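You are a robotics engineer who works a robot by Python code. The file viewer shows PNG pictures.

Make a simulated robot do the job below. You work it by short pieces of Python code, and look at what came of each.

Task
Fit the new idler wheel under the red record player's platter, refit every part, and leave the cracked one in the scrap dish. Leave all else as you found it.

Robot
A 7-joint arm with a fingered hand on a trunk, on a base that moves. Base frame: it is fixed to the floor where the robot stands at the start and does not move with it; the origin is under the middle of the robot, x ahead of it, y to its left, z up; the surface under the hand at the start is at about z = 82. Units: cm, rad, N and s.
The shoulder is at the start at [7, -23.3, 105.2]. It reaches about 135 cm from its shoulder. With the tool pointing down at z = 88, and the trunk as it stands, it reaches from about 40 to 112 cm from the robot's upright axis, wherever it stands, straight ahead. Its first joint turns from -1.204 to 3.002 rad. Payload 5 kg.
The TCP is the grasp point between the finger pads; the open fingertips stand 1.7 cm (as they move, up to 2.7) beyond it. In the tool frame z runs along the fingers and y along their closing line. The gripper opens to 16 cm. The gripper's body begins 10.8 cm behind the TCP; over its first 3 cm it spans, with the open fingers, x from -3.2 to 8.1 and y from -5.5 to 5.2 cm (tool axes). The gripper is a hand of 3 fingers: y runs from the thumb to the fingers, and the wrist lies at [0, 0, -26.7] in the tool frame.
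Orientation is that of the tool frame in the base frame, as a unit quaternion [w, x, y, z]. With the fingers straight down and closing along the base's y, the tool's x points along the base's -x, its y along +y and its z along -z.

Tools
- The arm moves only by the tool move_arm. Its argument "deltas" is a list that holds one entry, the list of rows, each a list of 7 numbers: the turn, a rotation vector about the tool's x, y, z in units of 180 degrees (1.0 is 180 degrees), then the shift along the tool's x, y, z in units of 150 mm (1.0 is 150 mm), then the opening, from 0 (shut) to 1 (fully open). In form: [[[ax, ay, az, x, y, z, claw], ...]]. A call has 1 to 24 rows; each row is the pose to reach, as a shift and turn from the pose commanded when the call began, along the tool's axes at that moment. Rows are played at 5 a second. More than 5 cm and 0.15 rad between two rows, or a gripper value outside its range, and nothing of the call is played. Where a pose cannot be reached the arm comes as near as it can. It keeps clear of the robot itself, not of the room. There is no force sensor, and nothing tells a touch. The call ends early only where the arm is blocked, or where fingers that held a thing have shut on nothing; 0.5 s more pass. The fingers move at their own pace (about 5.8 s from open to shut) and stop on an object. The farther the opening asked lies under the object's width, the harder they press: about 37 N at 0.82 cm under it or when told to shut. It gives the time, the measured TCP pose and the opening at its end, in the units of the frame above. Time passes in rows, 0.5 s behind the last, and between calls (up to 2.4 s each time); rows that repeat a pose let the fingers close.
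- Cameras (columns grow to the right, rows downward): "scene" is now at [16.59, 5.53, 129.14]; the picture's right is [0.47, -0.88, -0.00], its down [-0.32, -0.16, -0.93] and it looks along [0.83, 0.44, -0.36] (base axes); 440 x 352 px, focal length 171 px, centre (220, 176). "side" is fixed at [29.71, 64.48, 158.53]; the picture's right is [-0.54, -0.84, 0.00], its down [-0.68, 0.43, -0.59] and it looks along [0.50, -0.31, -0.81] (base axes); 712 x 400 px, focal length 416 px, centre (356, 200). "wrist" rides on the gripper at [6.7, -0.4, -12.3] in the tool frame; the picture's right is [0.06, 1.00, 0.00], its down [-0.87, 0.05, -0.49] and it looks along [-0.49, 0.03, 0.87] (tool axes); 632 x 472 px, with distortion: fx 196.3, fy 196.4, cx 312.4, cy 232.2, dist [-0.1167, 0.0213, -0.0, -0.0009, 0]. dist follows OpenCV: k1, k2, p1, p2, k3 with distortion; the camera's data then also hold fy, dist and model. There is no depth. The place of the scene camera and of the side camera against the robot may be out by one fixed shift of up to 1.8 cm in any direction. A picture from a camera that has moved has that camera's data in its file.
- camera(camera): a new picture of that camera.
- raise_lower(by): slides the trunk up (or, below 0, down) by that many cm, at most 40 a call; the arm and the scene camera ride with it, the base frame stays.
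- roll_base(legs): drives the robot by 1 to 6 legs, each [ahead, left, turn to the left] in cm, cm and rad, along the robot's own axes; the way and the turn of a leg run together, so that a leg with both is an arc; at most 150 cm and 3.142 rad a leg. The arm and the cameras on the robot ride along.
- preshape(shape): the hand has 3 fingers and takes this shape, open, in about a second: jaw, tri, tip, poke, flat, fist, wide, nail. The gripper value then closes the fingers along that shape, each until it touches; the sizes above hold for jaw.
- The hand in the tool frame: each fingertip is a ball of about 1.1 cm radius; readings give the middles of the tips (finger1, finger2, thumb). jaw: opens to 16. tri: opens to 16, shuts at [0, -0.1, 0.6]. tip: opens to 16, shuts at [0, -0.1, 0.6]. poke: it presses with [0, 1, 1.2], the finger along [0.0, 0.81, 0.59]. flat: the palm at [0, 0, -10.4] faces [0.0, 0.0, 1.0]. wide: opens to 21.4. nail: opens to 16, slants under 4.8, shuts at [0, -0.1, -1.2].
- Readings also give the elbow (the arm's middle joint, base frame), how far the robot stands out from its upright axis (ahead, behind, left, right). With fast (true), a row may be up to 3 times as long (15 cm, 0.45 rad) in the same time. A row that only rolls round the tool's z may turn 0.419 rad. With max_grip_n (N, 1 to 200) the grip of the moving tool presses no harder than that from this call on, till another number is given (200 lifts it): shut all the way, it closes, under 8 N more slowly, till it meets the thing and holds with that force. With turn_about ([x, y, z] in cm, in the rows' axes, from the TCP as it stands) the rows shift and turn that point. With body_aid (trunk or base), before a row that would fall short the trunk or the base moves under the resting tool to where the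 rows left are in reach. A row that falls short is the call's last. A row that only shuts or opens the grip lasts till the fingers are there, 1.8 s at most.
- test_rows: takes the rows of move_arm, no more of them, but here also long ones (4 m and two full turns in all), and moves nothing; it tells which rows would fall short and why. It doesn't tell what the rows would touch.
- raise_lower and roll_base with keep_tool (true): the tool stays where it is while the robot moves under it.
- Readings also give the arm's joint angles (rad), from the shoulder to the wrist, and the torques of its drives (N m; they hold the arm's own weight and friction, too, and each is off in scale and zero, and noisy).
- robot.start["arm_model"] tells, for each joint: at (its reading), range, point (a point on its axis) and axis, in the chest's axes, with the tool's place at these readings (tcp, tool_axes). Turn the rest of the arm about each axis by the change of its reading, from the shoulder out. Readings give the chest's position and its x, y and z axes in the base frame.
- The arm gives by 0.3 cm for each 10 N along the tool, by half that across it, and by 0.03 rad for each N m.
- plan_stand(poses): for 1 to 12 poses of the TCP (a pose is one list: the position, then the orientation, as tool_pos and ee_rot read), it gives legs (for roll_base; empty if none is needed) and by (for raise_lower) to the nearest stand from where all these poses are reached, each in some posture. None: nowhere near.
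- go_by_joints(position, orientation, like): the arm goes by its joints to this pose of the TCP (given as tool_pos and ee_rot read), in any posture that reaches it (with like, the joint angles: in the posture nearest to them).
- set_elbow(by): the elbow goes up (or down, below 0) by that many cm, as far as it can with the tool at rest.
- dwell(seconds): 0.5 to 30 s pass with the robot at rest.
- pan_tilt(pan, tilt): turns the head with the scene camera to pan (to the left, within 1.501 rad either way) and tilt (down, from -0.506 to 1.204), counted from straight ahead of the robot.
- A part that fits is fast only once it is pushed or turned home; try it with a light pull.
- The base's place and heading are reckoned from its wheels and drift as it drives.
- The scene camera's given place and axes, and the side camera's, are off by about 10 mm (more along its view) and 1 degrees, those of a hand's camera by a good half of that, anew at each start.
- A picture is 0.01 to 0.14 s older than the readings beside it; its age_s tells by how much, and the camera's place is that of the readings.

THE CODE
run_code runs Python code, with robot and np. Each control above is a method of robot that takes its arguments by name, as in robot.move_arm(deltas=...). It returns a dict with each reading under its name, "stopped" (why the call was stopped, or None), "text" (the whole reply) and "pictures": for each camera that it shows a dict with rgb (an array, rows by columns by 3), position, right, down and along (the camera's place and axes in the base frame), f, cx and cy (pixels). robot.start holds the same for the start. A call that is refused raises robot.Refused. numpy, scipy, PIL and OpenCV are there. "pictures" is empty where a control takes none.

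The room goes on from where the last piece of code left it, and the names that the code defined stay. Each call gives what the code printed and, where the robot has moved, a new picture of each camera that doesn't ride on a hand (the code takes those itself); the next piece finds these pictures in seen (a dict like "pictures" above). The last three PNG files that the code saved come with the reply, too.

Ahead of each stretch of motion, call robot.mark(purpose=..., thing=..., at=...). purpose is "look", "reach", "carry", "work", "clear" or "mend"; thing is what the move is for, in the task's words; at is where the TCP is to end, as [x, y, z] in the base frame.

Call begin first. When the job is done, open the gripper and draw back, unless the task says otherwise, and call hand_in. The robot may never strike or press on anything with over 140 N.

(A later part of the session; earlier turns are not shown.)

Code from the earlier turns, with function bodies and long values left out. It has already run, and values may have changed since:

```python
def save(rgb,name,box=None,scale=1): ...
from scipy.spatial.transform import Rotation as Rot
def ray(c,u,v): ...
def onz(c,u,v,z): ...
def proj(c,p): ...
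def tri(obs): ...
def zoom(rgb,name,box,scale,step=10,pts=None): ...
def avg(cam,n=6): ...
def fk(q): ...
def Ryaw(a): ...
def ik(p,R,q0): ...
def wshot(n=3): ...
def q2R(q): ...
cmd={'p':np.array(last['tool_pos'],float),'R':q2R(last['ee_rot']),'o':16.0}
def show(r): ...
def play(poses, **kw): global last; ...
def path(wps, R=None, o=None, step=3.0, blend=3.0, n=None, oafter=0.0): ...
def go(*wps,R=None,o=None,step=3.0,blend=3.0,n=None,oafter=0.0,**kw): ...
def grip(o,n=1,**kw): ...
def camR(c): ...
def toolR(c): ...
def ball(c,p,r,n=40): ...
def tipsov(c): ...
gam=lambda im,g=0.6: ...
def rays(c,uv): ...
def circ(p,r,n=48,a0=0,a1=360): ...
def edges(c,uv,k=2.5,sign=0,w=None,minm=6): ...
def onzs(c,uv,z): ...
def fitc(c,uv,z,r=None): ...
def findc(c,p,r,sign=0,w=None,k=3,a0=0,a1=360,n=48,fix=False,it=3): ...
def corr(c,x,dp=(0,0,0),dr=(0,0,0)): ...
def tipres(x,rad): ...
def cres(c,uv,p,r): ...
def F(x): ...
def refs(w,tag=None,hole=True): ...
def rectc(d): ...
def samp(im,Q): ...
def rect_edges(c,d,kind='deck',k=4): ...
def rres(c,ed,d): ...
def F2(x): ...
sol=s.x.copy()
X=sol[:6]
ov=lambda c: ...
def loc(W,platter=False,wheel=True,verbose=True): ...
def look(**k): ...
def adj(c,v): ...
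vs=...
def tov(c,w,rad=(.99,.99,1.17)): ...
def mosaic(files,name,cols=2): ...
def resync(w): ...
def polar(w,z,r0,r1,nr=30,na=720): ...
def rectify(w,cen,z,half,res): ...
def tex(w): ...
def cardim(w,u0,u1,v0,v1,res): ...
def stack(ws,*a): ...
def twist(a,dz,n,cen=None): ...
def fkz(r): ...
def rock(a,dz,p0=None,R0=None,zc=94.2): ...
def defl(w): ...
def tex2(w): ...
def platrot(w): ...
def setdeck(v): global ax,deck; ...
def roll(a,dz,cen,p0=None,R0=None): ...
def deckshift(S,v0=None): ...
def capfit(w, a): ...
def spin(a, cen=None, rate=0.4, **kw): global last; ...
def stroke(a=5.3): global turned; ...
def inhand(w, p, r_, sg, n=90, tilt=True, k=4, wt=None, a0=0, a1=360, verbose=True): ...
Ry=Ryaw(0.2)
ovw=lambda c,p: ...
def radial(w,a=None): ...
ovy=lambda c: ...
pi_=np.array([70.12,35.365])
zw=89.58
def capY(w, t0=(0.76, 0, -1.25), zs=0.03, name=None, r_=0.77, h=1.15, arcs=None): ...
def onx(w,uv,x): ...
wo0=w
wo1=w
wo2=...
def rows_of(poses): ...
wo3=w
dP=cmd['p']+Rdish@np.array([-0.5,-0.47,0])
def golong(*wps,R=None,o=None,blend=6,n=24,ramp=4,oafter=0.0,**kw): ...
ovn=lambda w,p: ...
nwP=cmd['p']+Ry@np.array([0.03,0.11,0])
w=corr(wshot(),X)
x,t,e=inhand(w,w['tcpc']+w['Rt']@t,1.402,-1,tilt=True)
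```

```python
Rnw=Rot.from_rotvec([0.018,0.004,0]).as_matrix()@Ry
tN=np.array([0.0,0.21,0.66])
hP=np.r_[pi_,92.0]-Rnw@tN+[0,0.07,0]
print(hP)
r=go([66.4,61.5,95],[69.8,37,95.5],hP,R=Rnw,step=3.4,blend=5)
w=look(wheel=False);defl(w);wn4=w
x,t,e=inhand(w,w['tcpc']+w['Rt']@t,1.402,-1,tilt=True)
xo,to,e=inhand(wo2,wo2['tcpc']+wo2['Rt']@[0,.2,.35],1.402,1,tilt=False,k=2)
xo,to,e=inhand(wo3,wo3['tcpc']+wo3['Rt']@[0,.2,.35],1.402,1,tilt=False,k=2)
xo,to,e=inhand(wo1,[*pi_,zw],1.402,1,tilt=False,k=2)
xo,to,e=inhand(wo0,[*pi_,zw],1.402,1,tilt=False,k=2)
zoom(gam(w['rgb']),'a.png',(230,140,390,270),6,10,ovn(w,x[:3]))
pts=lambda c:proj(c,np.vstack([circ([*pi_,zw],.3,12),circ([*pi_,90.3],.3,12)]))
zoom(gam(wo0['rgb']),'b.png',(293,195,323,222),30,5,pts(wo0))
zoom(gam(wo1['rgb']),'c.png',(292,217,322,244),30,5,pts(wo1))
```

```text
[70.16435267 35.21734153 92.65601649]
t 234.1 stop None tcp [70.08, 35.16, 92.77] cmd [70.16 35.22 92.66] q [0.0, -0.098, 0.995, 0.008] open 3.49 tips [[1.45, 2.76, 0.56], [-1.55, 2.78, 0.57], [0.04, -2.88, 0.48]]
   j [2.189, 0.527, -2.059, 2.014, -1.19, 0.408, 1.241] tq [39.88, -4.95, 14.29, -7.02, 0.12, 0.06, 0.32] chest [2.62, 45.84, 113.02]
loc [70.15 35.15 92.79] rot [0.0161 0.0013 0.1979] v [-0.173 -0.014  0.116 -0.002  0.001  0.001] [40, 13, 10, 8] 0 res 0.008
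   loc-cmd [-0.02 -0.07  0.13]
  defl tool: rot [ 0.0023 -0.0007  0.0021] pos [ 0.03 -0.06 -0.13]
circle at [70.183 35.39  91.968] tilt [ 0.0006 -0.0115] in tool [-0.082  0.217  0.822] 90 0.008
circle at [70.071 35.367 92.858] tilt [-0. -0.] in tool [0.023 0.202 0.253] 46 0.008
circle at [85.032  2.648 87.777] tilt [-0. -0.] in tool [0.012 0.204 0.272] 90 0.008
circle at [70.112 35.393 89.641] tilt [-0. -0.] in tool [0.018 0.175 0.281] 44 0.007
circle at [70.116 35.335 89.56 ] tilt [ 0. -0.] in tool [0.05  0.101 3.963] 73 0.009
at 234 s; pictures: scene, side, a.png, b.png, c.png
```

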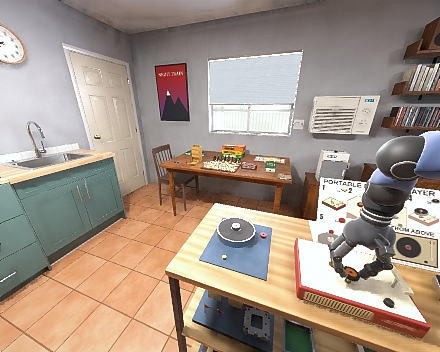

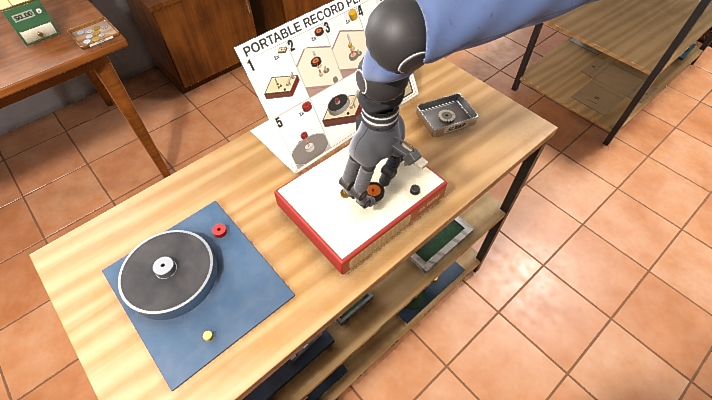

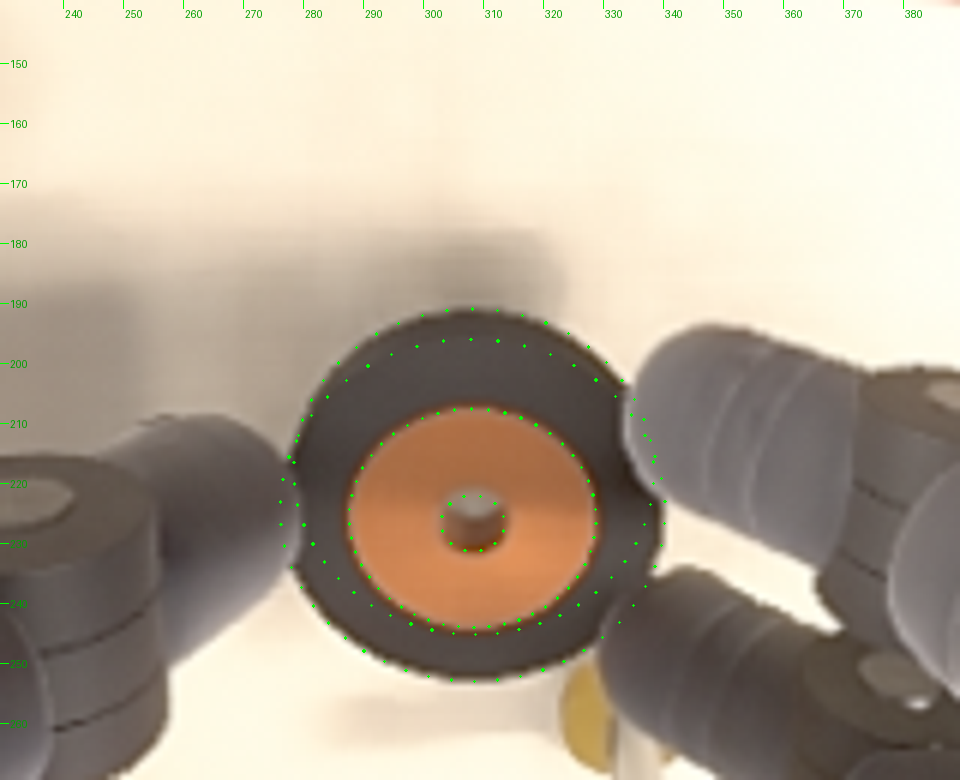

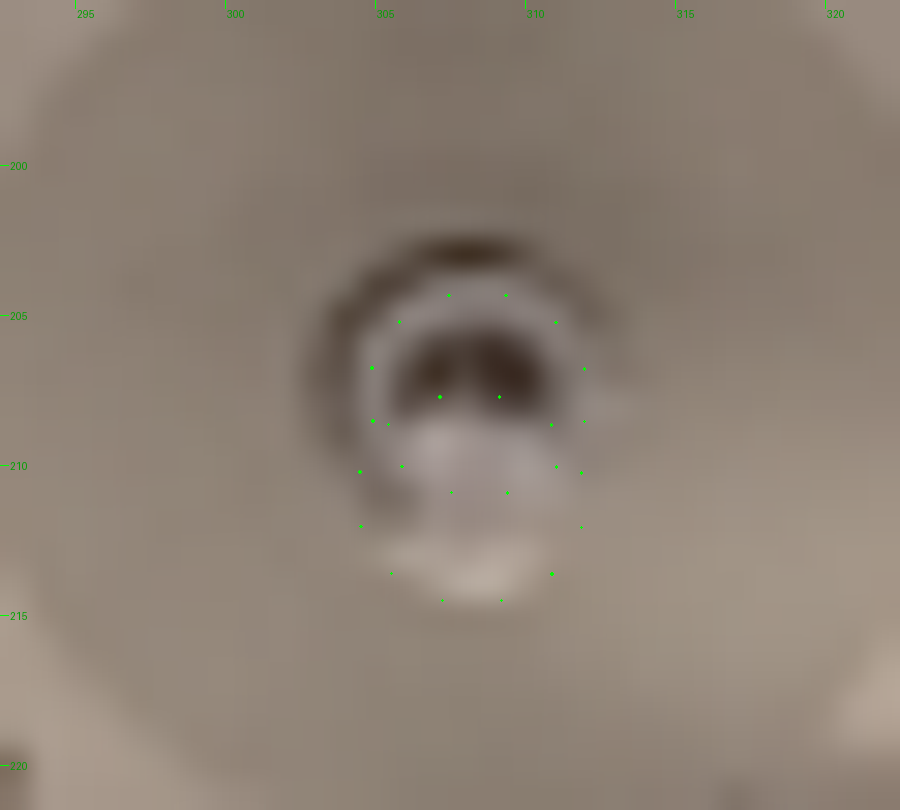

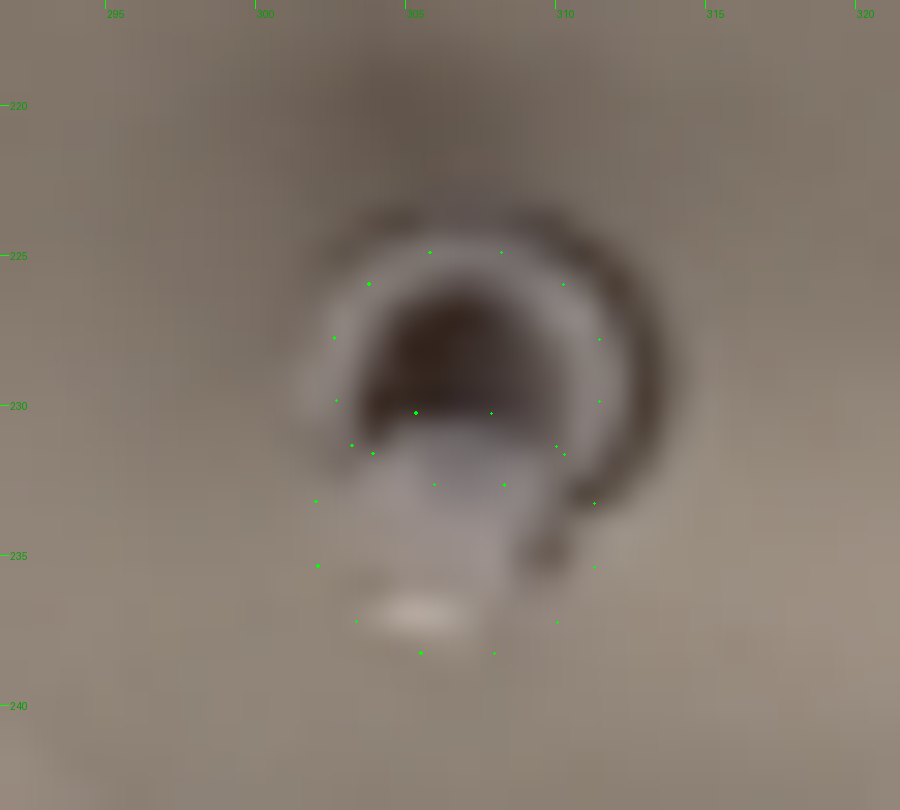

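```python
pi2=np.array([70.125,35.33])
sP=cmd['p']+[-0.015,-0.045,0];sP[2]=90.12
r=go(sP+[0,0,2.0],sP,n=8,blend=.3)
w=look(wheel=False);defl(w);wn5=w
x,t,e=inhand(w,w['tcpc']+w['Rt']@t,1.402,-1,tilt=True)
zoom(gam(w['rgb']),'a.png',(230,140,390,270),6,10,ovn(w,[*pi2,zw]))
```

```text
t 235.7 stop None tcp [70.15, 35.15, 90.29] cmd [70.15 35.17 90.12] q [0.001, -0.098, 0.995, 0.008] open 3.52 tips [[1.52, 2.73, 0.63], [-1.55, 2.78, 0.57], [0.04, -2.88, 0.48]]
   j [2.155, 0.527, -2.065, 2.021, -1.178, 0.37, 1.246] tq [36.71, -3.67, 12.55, -6.18, 0.4, -0.46, 0.12] chest [2.57, 45.87, 113.04]
loc [70.11 35.11 90.4 ] rot [ 0.0161 -0.0011  0.1991] v [ 0.003 -0.006  0.06  -0.     0.    -0.001] [40, 11, 0, 9] 0 res 0.007
   loc-cmd [-0.04 -0.06  0.28]
  defl tool: rot [ 0.0025 -0.003   0.0009] pos [ 0.05 -0.05 -0.28]
circle at [70.115 35.354 89.65 ] tilt [0.0017 0.0023] in tool [-0.052  0.224  0.752] 90 0.007
at 236 s; pictures: scene, side, a.png
```

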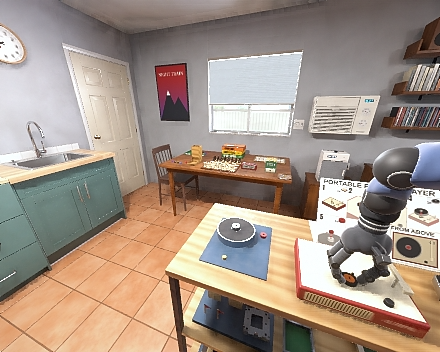

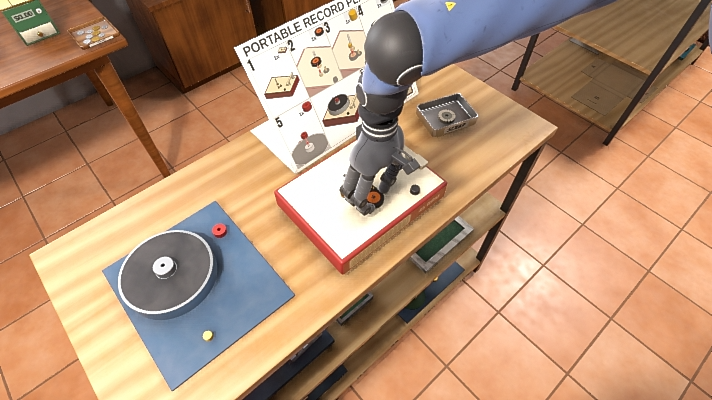

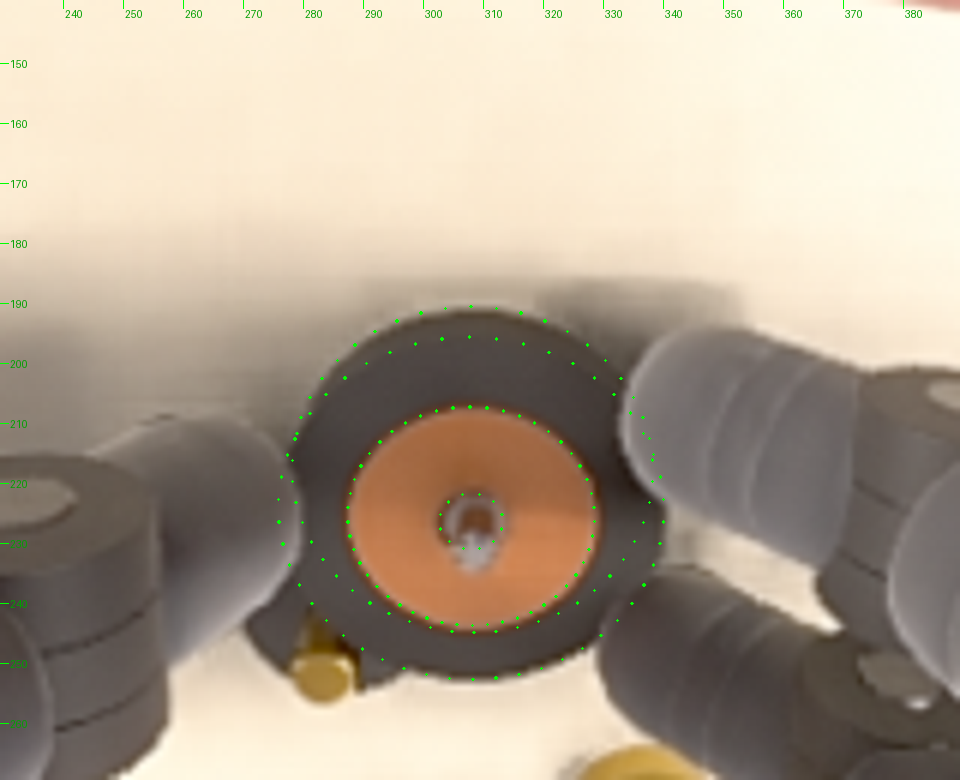

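```python
robot.mark(purpose='clear',thing='new idler wheel',at=[float(x) for x in sP+[0,0,5]])
r=play([(sP+[0,0,.12],Rnw,4.8)]*4)
w=look(wheel=False);wn6=w
x,t,e=inhand(w,[*pi2,zw],1.402,-1,tilt=True)
Ryc=Rot.from_rotvec(-0.038*Ry[:,0]).as_matrix()@Ry
gY=np.array([64.13,74.80,83.8])-Ryc@np.array([0.76,-0.08,0.55])
robot.mark(purpose='reach',thing='yellow cap',at=[float(x) for x in gY])
r=go(sP+[0,0,5.5],[65.3,72,94],gY+[0,0,4],gY+[0,0,1.6],R=Ryc,o=2.2,oafter=0.1,step=3.8,blend=5)
w=corr(wshot(5),X);wc0=w
xc,top,bot=capY(w,(.76,-.08,2.15),.03)
xc,top,bot=capY(w,tuple(xc[:3]),.3,'a.png')
S=adj(avg('side',6),vs);S82=S
zoom(S['rgb'],'b.png',(335,165,395,215),16,10,ovn(S,[*pi2,zw]))
```

```text
t 236.8 stop None tcp [70.18, 35.07, 90.17] cmd [70.15 35.17 90.24] q [0.0, -0.098, 0.995, 0.008] open 4.83 tips [[1.51, 3.46, 0.58], [-1.55, 3.44, 0.62], [0.01, -3.61, 0.54]]
   j [2.154, 0.527, -2.066, 2.021, -1.178, 0.368, 1.246] tq [40.0, -4.13, 14.33, -6.02, 0.21, 0.0, 0.17] chest [2.62, 45.86, 113.02]
loc [70.18 35.06 90.2 ] rot [ 0.0175 -0.001   0.1988] v [-0.03  -0.143 -0.044 -0.001 -0.    -0.   ] [40, 11, 0, 9] 0 res 0.008
   loc-cmd [ 0.03 -0.11 -0.04]
circle at [70.104 35.322 89.653] tilt [-0.0027  0.0079] in tool [0.024 0.26  0.555] 90 0.007
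t 241.2 stop None tcp [64.9, 75.04, 85.9] cmd [64.86 75.01 85.95] q [-0.001, -0.098, 0.995, 0.016] open 2.09 tips [[1.53, 2.04, 0.63], [-1.6, 2.16, 0.75], [0.01, -2.3, 0.49]]
   j [2.019, -0.12, -1.899, 1.665, -1.114, 0.4, 1.613] tq [41.59, 7.76, 14.77, -6.72, 0.4, -0.08, 0.3] chest [2.6, 46.26, 113.15]
cap top(tool) [ 0.864 -0.109  2.148] tilt [ 0.018 -0.042] top [64.04 74.8  83.79] bottom [64.09 74.83 82.64] [24, 22, 24] 0.008
cap top(tool) [ 0.869 -0.11   2.139] tilt [ 0.017 -0.043] top [64.04 74.8  83.8 ] bottom [64.09 74.83 82.65] [24, 22, 24] 0.007
at 241 s; pictures: scene, side, a.png, b.png
```

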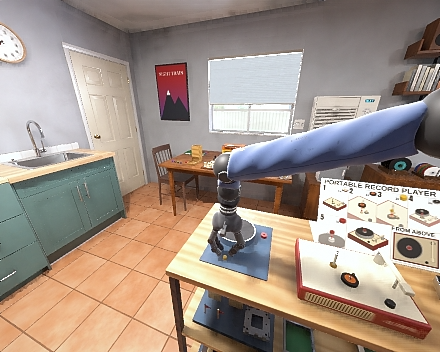

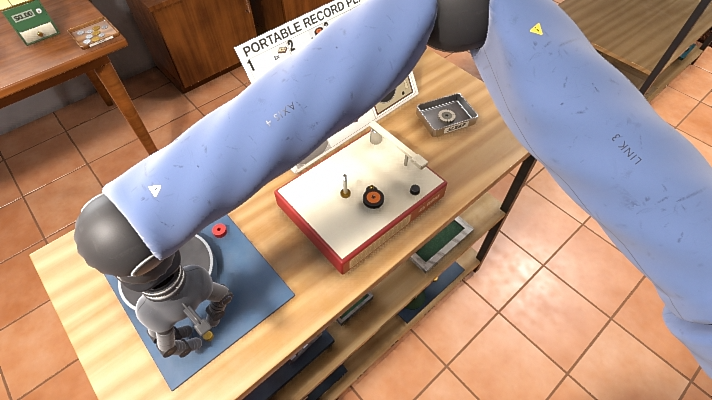

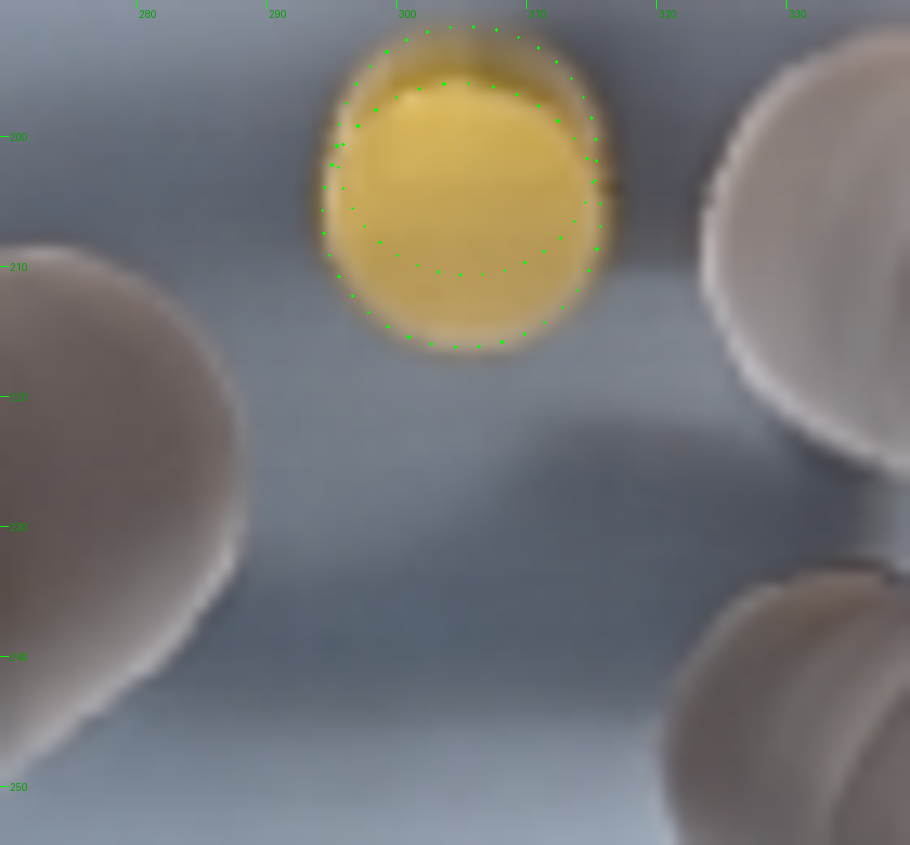

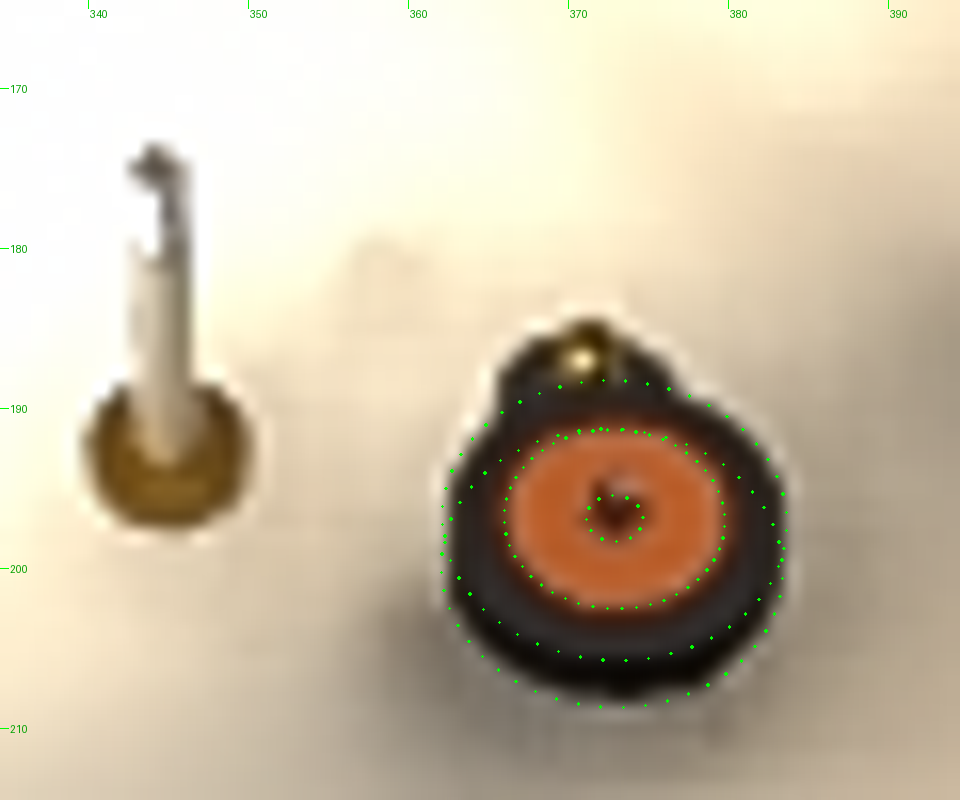

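```python
gY=cmd['p']+Ry@np.array([0.07,0,0]);gY[2]=84.22
r=go(gY,n=4)
w=corr(wshot(5),X);wc1=w
xc,top,bot=capY(w,(.78,-.06,.57),.03,'a.png')
if abs(xc[0]-.78)<.1 and abs(xc[1]+.06)<.2:
    r=grip(0,7,max_grip_n=9)
    w=corr(wshot(5),X);wc2=w
    xc,top,bot=capY(w,(.78,-.06,.57),.03,'b.png')
```

```text
t 242.5 stop None tcp [64.79, 74.95, 84.46] cmd [64.79 74.99 84.22] q [-0.002, -0.098, 0.995, 0.016] open 2.17 tips [[1.53, 2.04, 0.63], [-1.6, 2.16, 0.75], [0.0, -2.2, 0.46]]
   j [1.998, -0.12, -1.908, 1.665, -1.11, 0.382, 1.613] tq [38.13, 4.9, 12.33, -5.87, 0.87, -0.26, 0.23] chest [2.42, 46.2, 113.15]
cap top(tool) [0.78  0.01  0.635] tilt [ 0.003 -0.033] top [64.24 74.83 83.83] bottom [64.27 74.87 82.68] [24, 22, 24] 0.013
t 244.8 stop None tcp [64.82, 74.92, 84.46] cmd [64.79 74.99 84.22] q [-0.002, -0.097, 0.995, 0.017] open 0.45 tips [[1.51, 1.21, 0.75], [-1.44, 0.48, 0.43], [-0.02, -1.59, 0.4]]
   j [1.998, -0.119, -1.908, 1.667, -1.108, 0.38, 1.613] tq [36.96, 4.32, 12.84, -4.04, 1.02, 0.45, 0.28] chest [2.45, 46.18, 113.14]
cap top(tool) [ 0.665 -0.055  0.522] tilt [-0.033 -0.027] top [64.29 74.63 83.94] bottom [64.3  74.72 82.79] [21, 18, 24] 0.007
at 245 s; pictures: scene, side, a.png, b.png
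```

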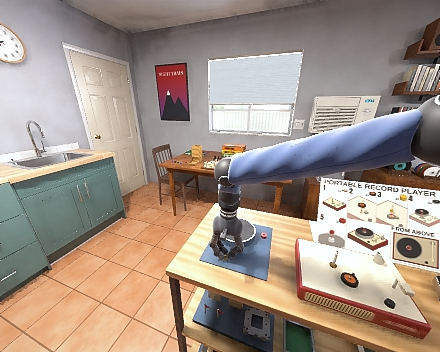

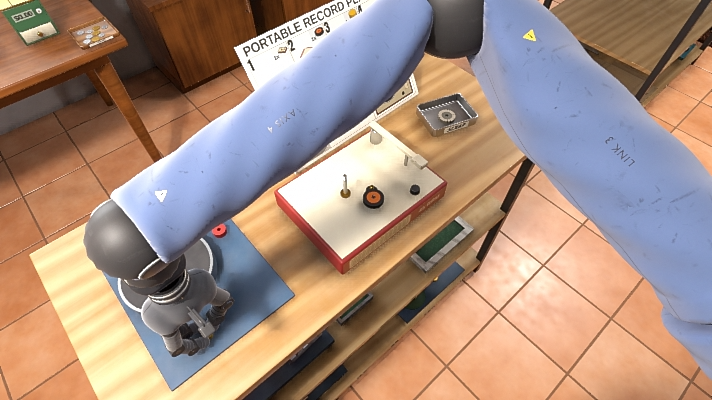

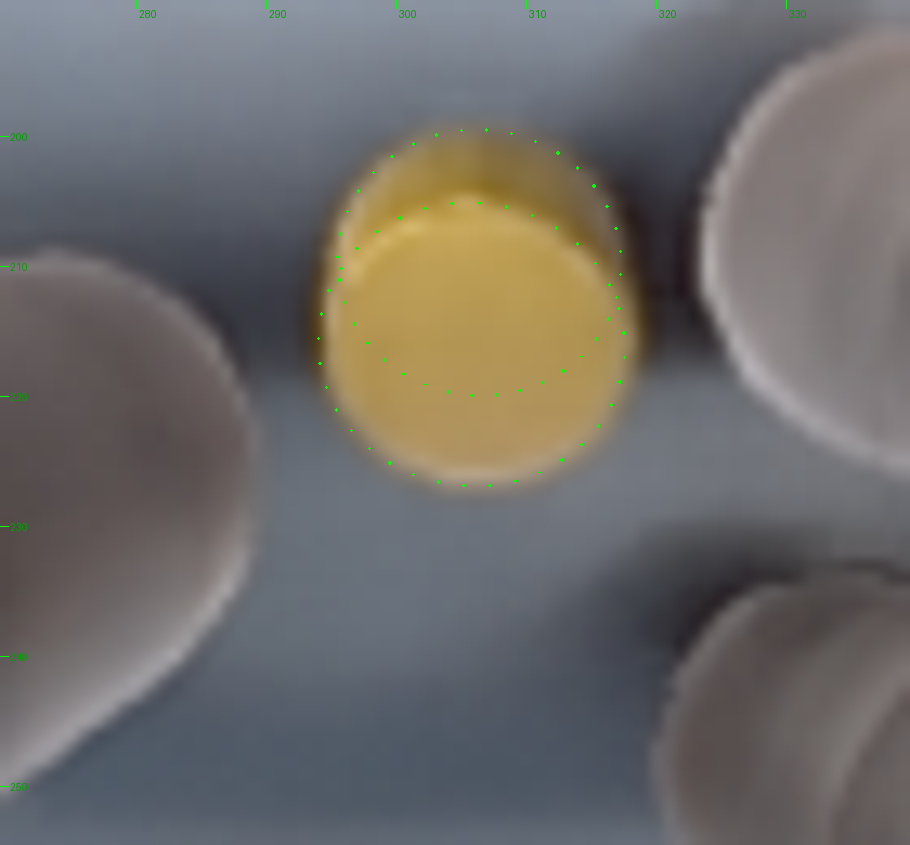

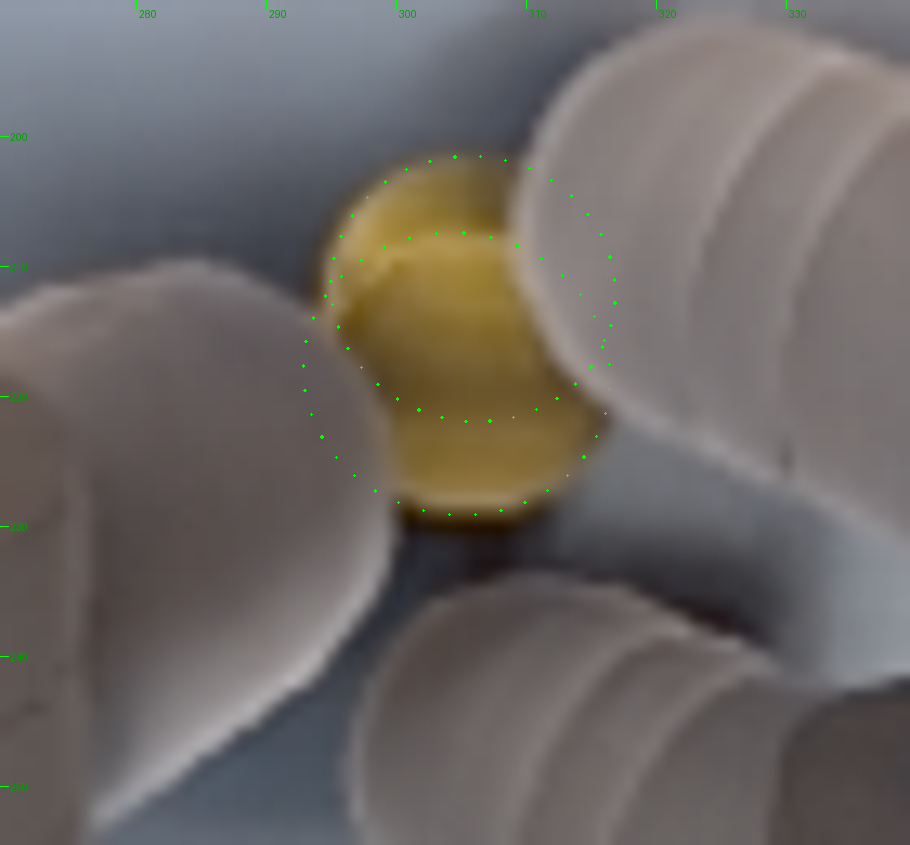

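```python
robot.mark(purpose='carry',thing='yellow cap',at=[70.8,35.5,91.3])
r=go(gY+[0,0,1.3],n=3)
w=corr(wshot(5),X);wc3=w
xc,top,bot=capY(w,(.68,-.06,.6),.03,'b.png')
```

```text
t 246.3 stop stopped in row 3: the held thing left the tool; the commanded pose is now the measured one tcp [64.82, 75.05, 85.57] cmd [64.79 74.99 85.52] q [-0.002, -0.098, 0.995, 0.019] open 0.02 tips [[1.49, 0.49, 0.45], [-1.55, 0.48, 0.5], [0.03, -0.96, 0.28]]
   j [2.007, -0.113, -1.895, 1.669, -1.115, 0.391, 1.613] tq [42.28, 6.33, 13.88, -7.24, 0.33, 0.04, 0.22] chest [2.69, 46.2, 113.19]
time: 246.3
tool_pos: [64.82, 75.05, 85.57]
ee_rot: [-0.002, -0.098, 0.995, 0.019]
opening: 0.02
shape: jaw
fingertips: [[1.49, 0.49, 0.45], [-1.55, 0.48, 0.5], [0.03, -0.96, 0.28]]
joint angles: [2.007, -0.113, -1.895, 1.669, -1.115, 0.391, 1.613]
joint torques: [42.28, 6.33, 13.88, -7.24, 0.33, 0.04, 0.22]
elbow: [59.72, 32.82, 135.76]
joints allow a turn about the tool's z of: [1.396, -2.967]
trunk travel left (down, up): [-52.2, 41.8]
robot x, y, heading: [1.7, 46.19, 0.0]
stands out: [68.6, 28.0, 35.0, 31.0]
chest position: [2.69, 46.2, 113.19]
chest axes: [[1.0, -0.0006, -0.0046], [0.0006, 1.0, 0.0005], [0.0046, -0.0005, 1.0]]
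head pan, tilt: [0.487, 0.36]
stopped in row 3: the held thing left the tool; the commanded pose is now the measured one
cap top(tool) [ 0.797 -0.015  0.596] tilt [0.082 0.055] top [64.17 74.82 84.9 ] bottom [64.12 74.76 83.75] [11, 18, 0] 0.01
at 246 s; pictures: scene, side, b.png
```

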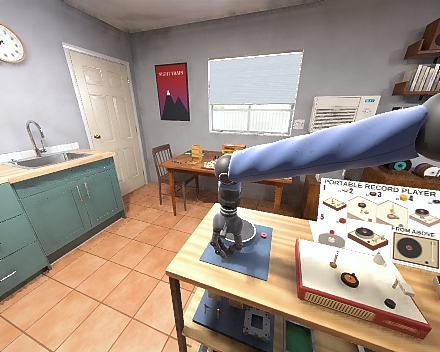

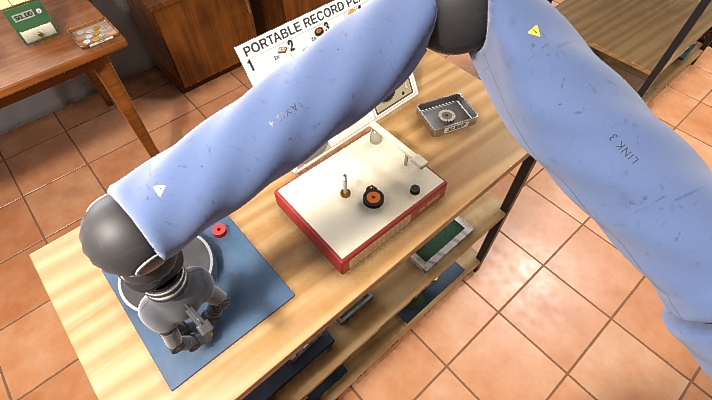

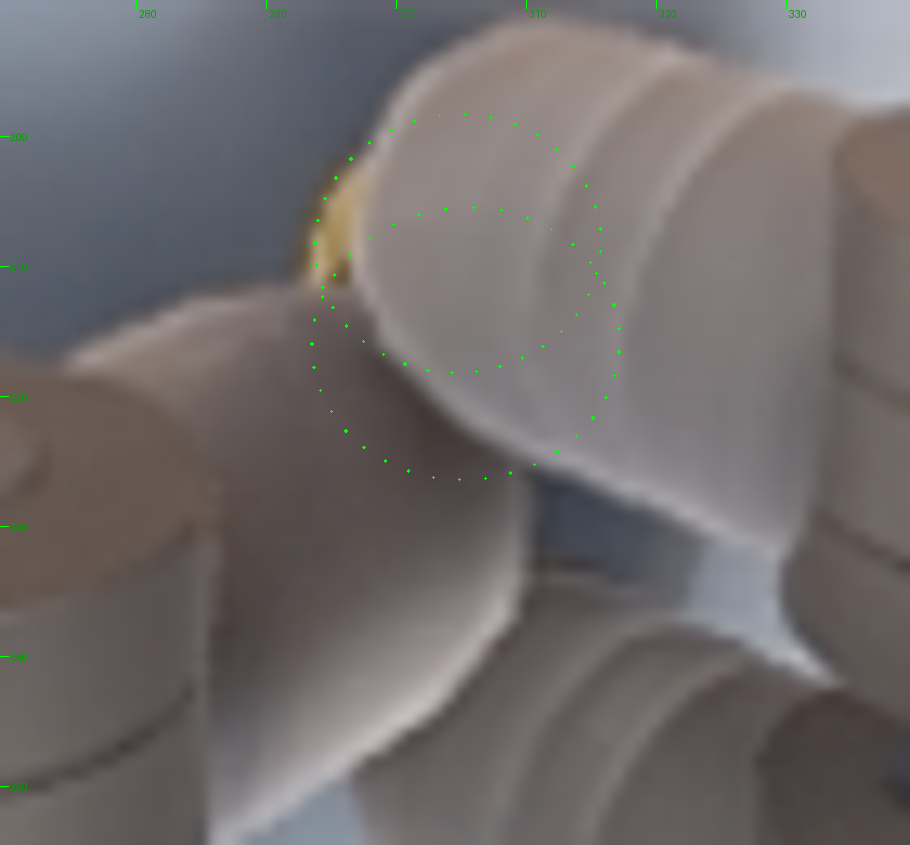

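```python
resync(w);print(cmd)
robot.mark(purpose='mend',thing='yellow cap',at=[64.85,75.0,82.5])
r=go([64.85,75.0,87.0],R=Ry,o=2,n=3)
last=robot.preshape(shape='nail');show(last);cmd['o']=16
w=corr(wshot(5),X);wc4=w
zoom(gam(w['rgb']),'a.png',(260,150,350,240),10,10)
xc,top,bot=capY(w,(.7,-.2,3.2),.03);print(w['tcpc'])
```

```text
{'p': array([64.95865081, 74.96350846, 85.49605162]), 'R': array([[-0.98051863, -0.19620351, -0.00934881],
       [-0.19642071,  0.97973354,  0.03925674],
       [ 0.00145704,  0.04032826, -0.99918542]]), 'o': 0}
t 247.4 stop None tcp [64.69, 74.91, 86.91] cmd [64.85 75.   87.  ] q [0.0, -0.099, 0.995, 0.0] open 1.98 tips [[1.48, 2.0, 0.58], [-1.43, 1.94, 0.6], [0.04, -2.17, 0.47]]
   j [2.033, -0.134, -1.89, 1.651, -1.15, 0.422, 1.606] tq [40.9, 7.26, 14.34, -9.04, 0.09, 0.14, 0.19] chest [2.69, 46.2, 113.19]
t 248.3 stop None tcp [64.71, 74.91, 87.05] cmd [64.85 75.   87.  ] q [0.0, -0.099, 0.995, 0.0] open 15.95 tips [[1.48, 8.82, 0.79], [-1.47, 8.9, 0.78], [-0.08, -9.06, 0.61]]
   j [2.033, -0.136, -1.89, 1.651, -1.15, 0.422, 1.606] tq [40.87, 8.35, 14.57, -8.52, 0.21, 0.1, 0.12] chest [2.68, 46.21, 113.19]
cap top(tool) [ 0.569 -0.083  3.202] tilt [ 0.033 -0.337] top [64.18 74.83 83.8 ] bottom [64.56 74.87 82.71] [24, 21, 0] 0.007
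[64.72176302 75.01902311 87.00017164]
at 248 s; pictures: scene, side, a.png
```

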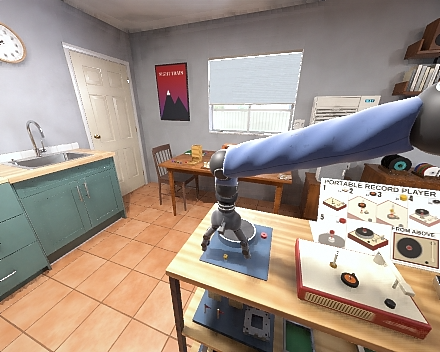

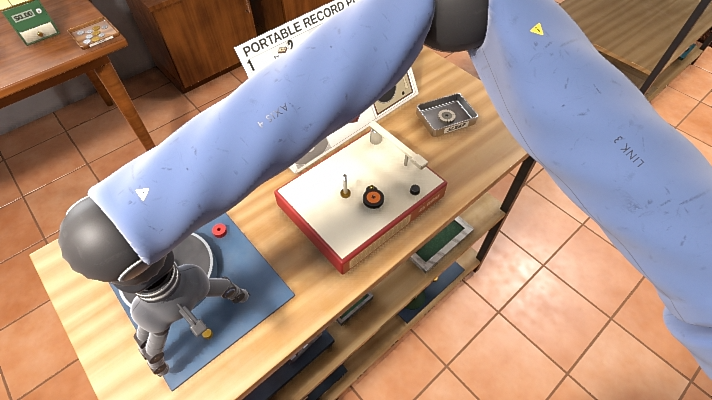

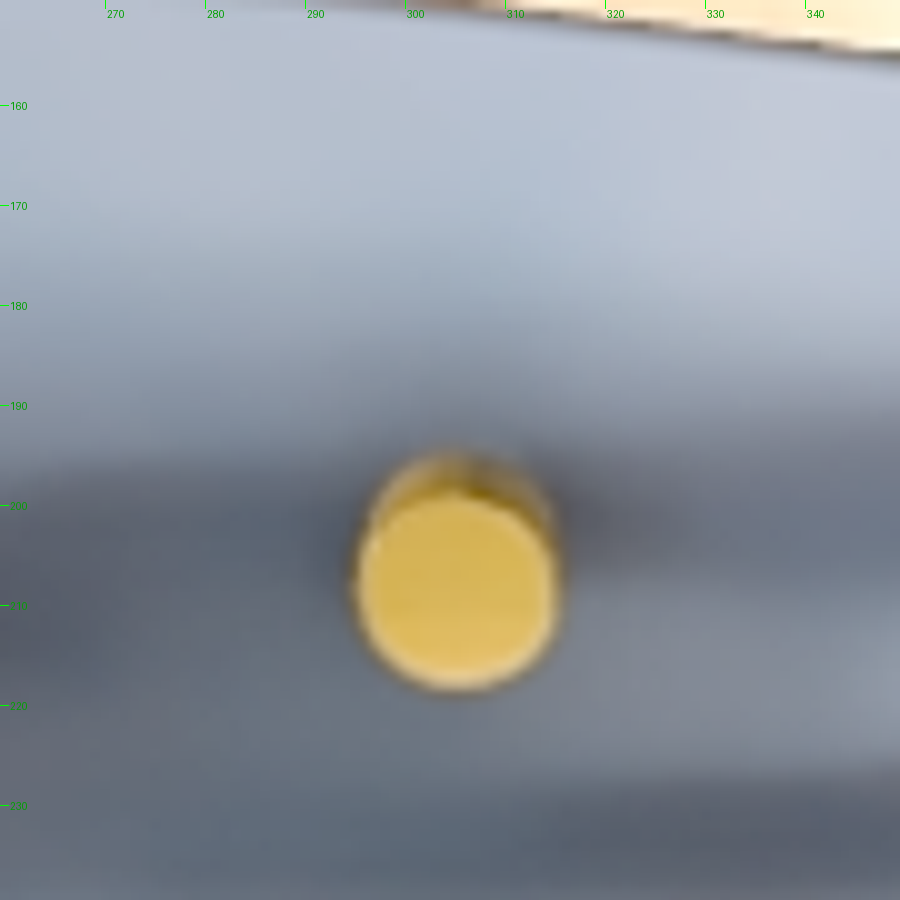

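```python
cmd['p']=cmd['p']+[-0.14,-0.1,0.04]
xc,top,bot=capY(w,(.3,-.1,3.2),.03,'a.png')
gY=cmd['p']+Ry@np.array([xc[0]-0.80,xc[1]+0.05,0]);gY[2]=82.5
print(gY)
robot.mark(purpose='reach',thing='yellow cap',at=[float(x) for x in gY])
r=go(gY+[0,0,3.3],o=2.2,n=22)
if last['opening']>2.6: r=grip(2.2,1)
r=go(gY,n=4)
w=corr(wshot(5),X);wc5=w
xc,top,bot=capY(w,(.8,-.05,-1.3),.03,'b.png')
```

```text
cap top(tool) [ 0.267 -0.118  3.107] tilt [-0.01  -0.034] top [64.48 74.85 83.89] bottom [64.52 74.87 82.74] [24, 24, 24] 0.008
[65.24542781 74.93960793 82.5       ]
t 255.3 stop None tcp [65.2, 74.9, 85.71] cmd [65.25 74.94 85.8 ] q [0.0, -0.099, 0.995, 0.0] open 2.21 tips [[1.53, 2.03, -1.17], [-1.51, 2.08, -1.05], [0.01, -2.3, -1.25]]
   j [2.018, -0.14, -1.902, 1.639, -1.147, 0.41, 1.597] tq [41.63, 6.92, 14.47, -7.95, 0.17, 0.06, 0.22] chest [2.69, 46.21, 113.19]
t 256.5 stop None tcp [65.24, 75.04, 82.44] cmd [65.25 74.94 82.5 ] q [0.0, -0.099, 0.995, -0.001] open 2.19 tips [[1.53, 2.03, -1.17], [-1.51, 2.05, -1.15], [0.01, -2.3, -1.25]]
   j [1.986, -0.15, -1.934, 1.641, -1.117, 0.377, 1.606] tq [41.56, 7.68, 14.48, -6.87, 0.08, -0.1, 0.15] chest [2.69, 46.21, 113.14]
cap top(tool) [ 0.802 -0.078 -1.276] tilt [-0.008 -0.047] top [64.5  74.8  83.65] bottom [64.56 74.82 82.5 ] [24, 22, 24] 0.007
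at 257 s; pictures: scene, side, a.png, b.png
```

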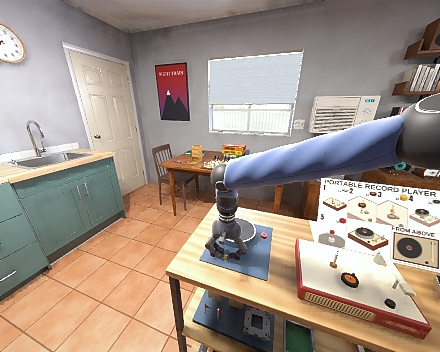

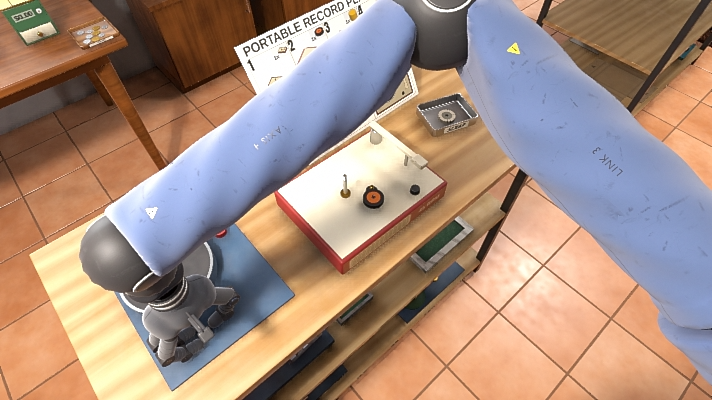

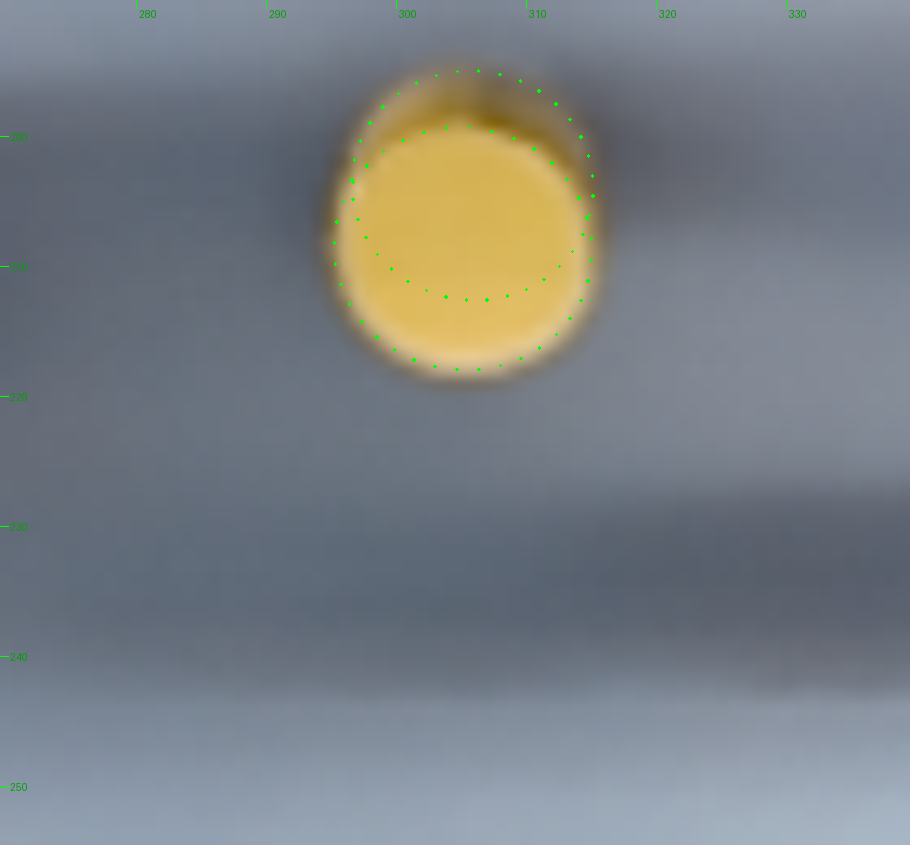

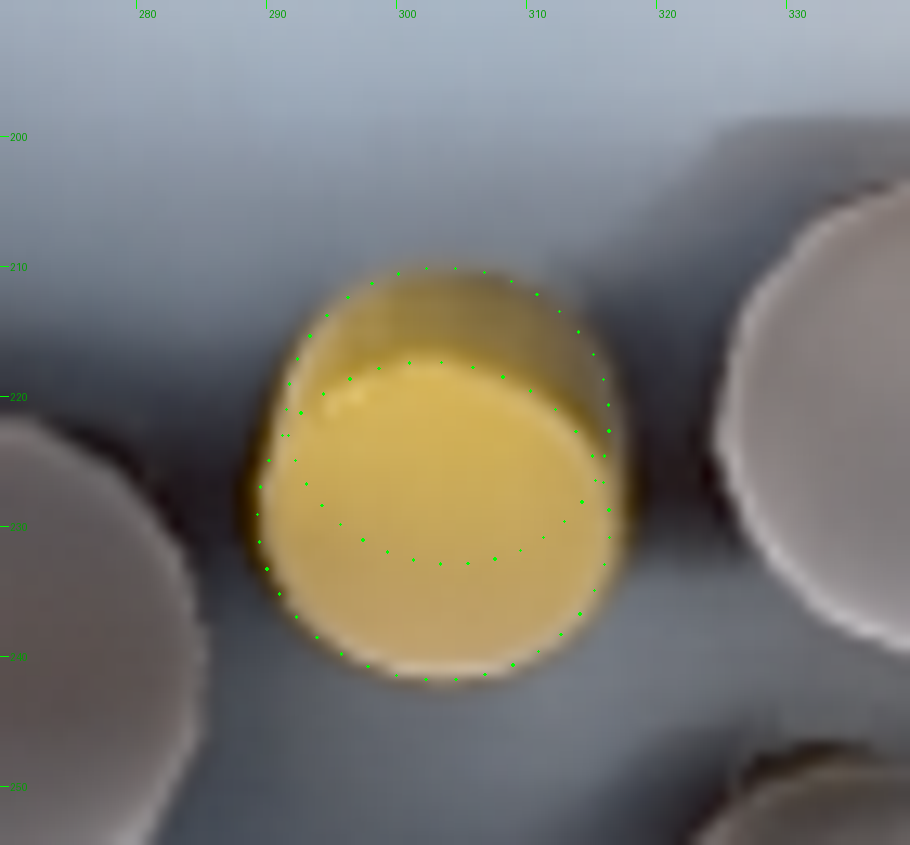

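```python
gY=cmd['p']+Ry@np.array([-0.05,0,0.2])
r=play([(gY,Ry,0)]*7,max_grip_n=12)
w=corr(wshot(5),X);wc6=w
xc,top,bot=capY(w,(.85,-.05,-1.35),.03,'a.png')
if last['opening']>0.25 and abs(xc[0]-.85)<.15 and abs(xc[3])<.25:
    robot.mark(purpose='carry',thing='yellow cap',at=[70.9,35.5,89.4])
    r=go(gY+[0,0,1.0],n=3)
    w=corr(wshot(5),X);wc7=w
    xc,top,bot=capY(w,(.85,0,-1.27),.03,'b.png')
```

```text
t 258.3 stop None tcp [65.38, 74.98, 82.39] cmd [65.29 74.95 82.3 ] q [0.001, -0.097, 0.995, 0.0] open 0.55 tips [[1.54, 1.5, -1.18], [-1.48, 0.47, -1.57], [0.05, -1.63, -1.42]]
   j [1.984, -0.15, -1.934, 1.641, -1.117, 0.375, 1.606] tq [40.53, 7.35, 12.44, -5.18, 0.26, 0.22, 0.16] chest [2.67, 46.2, 113.14]
cap top(tool) [ 0.834  0.022 -1.426] tilt [-0.023 -0.047] top [64.48 74.96 83.78] bottom [64.53 75.   82.63] [24, 22, 24] 0.007
t 259.2 stop None tcp [65.23, 75.1, 83.33] cmd [65.29 74.95 83.3 ] q [0.0, -0.098, 0.995, 0.0] open 0.28 tips [[1.45, 1.56, -1.08], [-1.44, 0.36, -1.48], [0.01, -1.5, -1.27]]
   j [1.995, -0.147, -1.925, 1.641, -1.124, 0.384, 1.604] tq [41.98, 7.46, 13.39, -7.24, 0.17, 0.22, 0.2] chest [2.68, 46.2, 113.14]
cap top(tool) [ 0.844  0.121 -1.313] tilt [ 0.021 -0.047] top [64.46 75.02 84.62] bottom [64.51 75.01 83.47] [24, 17, 24] 0.007
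at 259 s; pictures: scene, side, a.png, b.png
```

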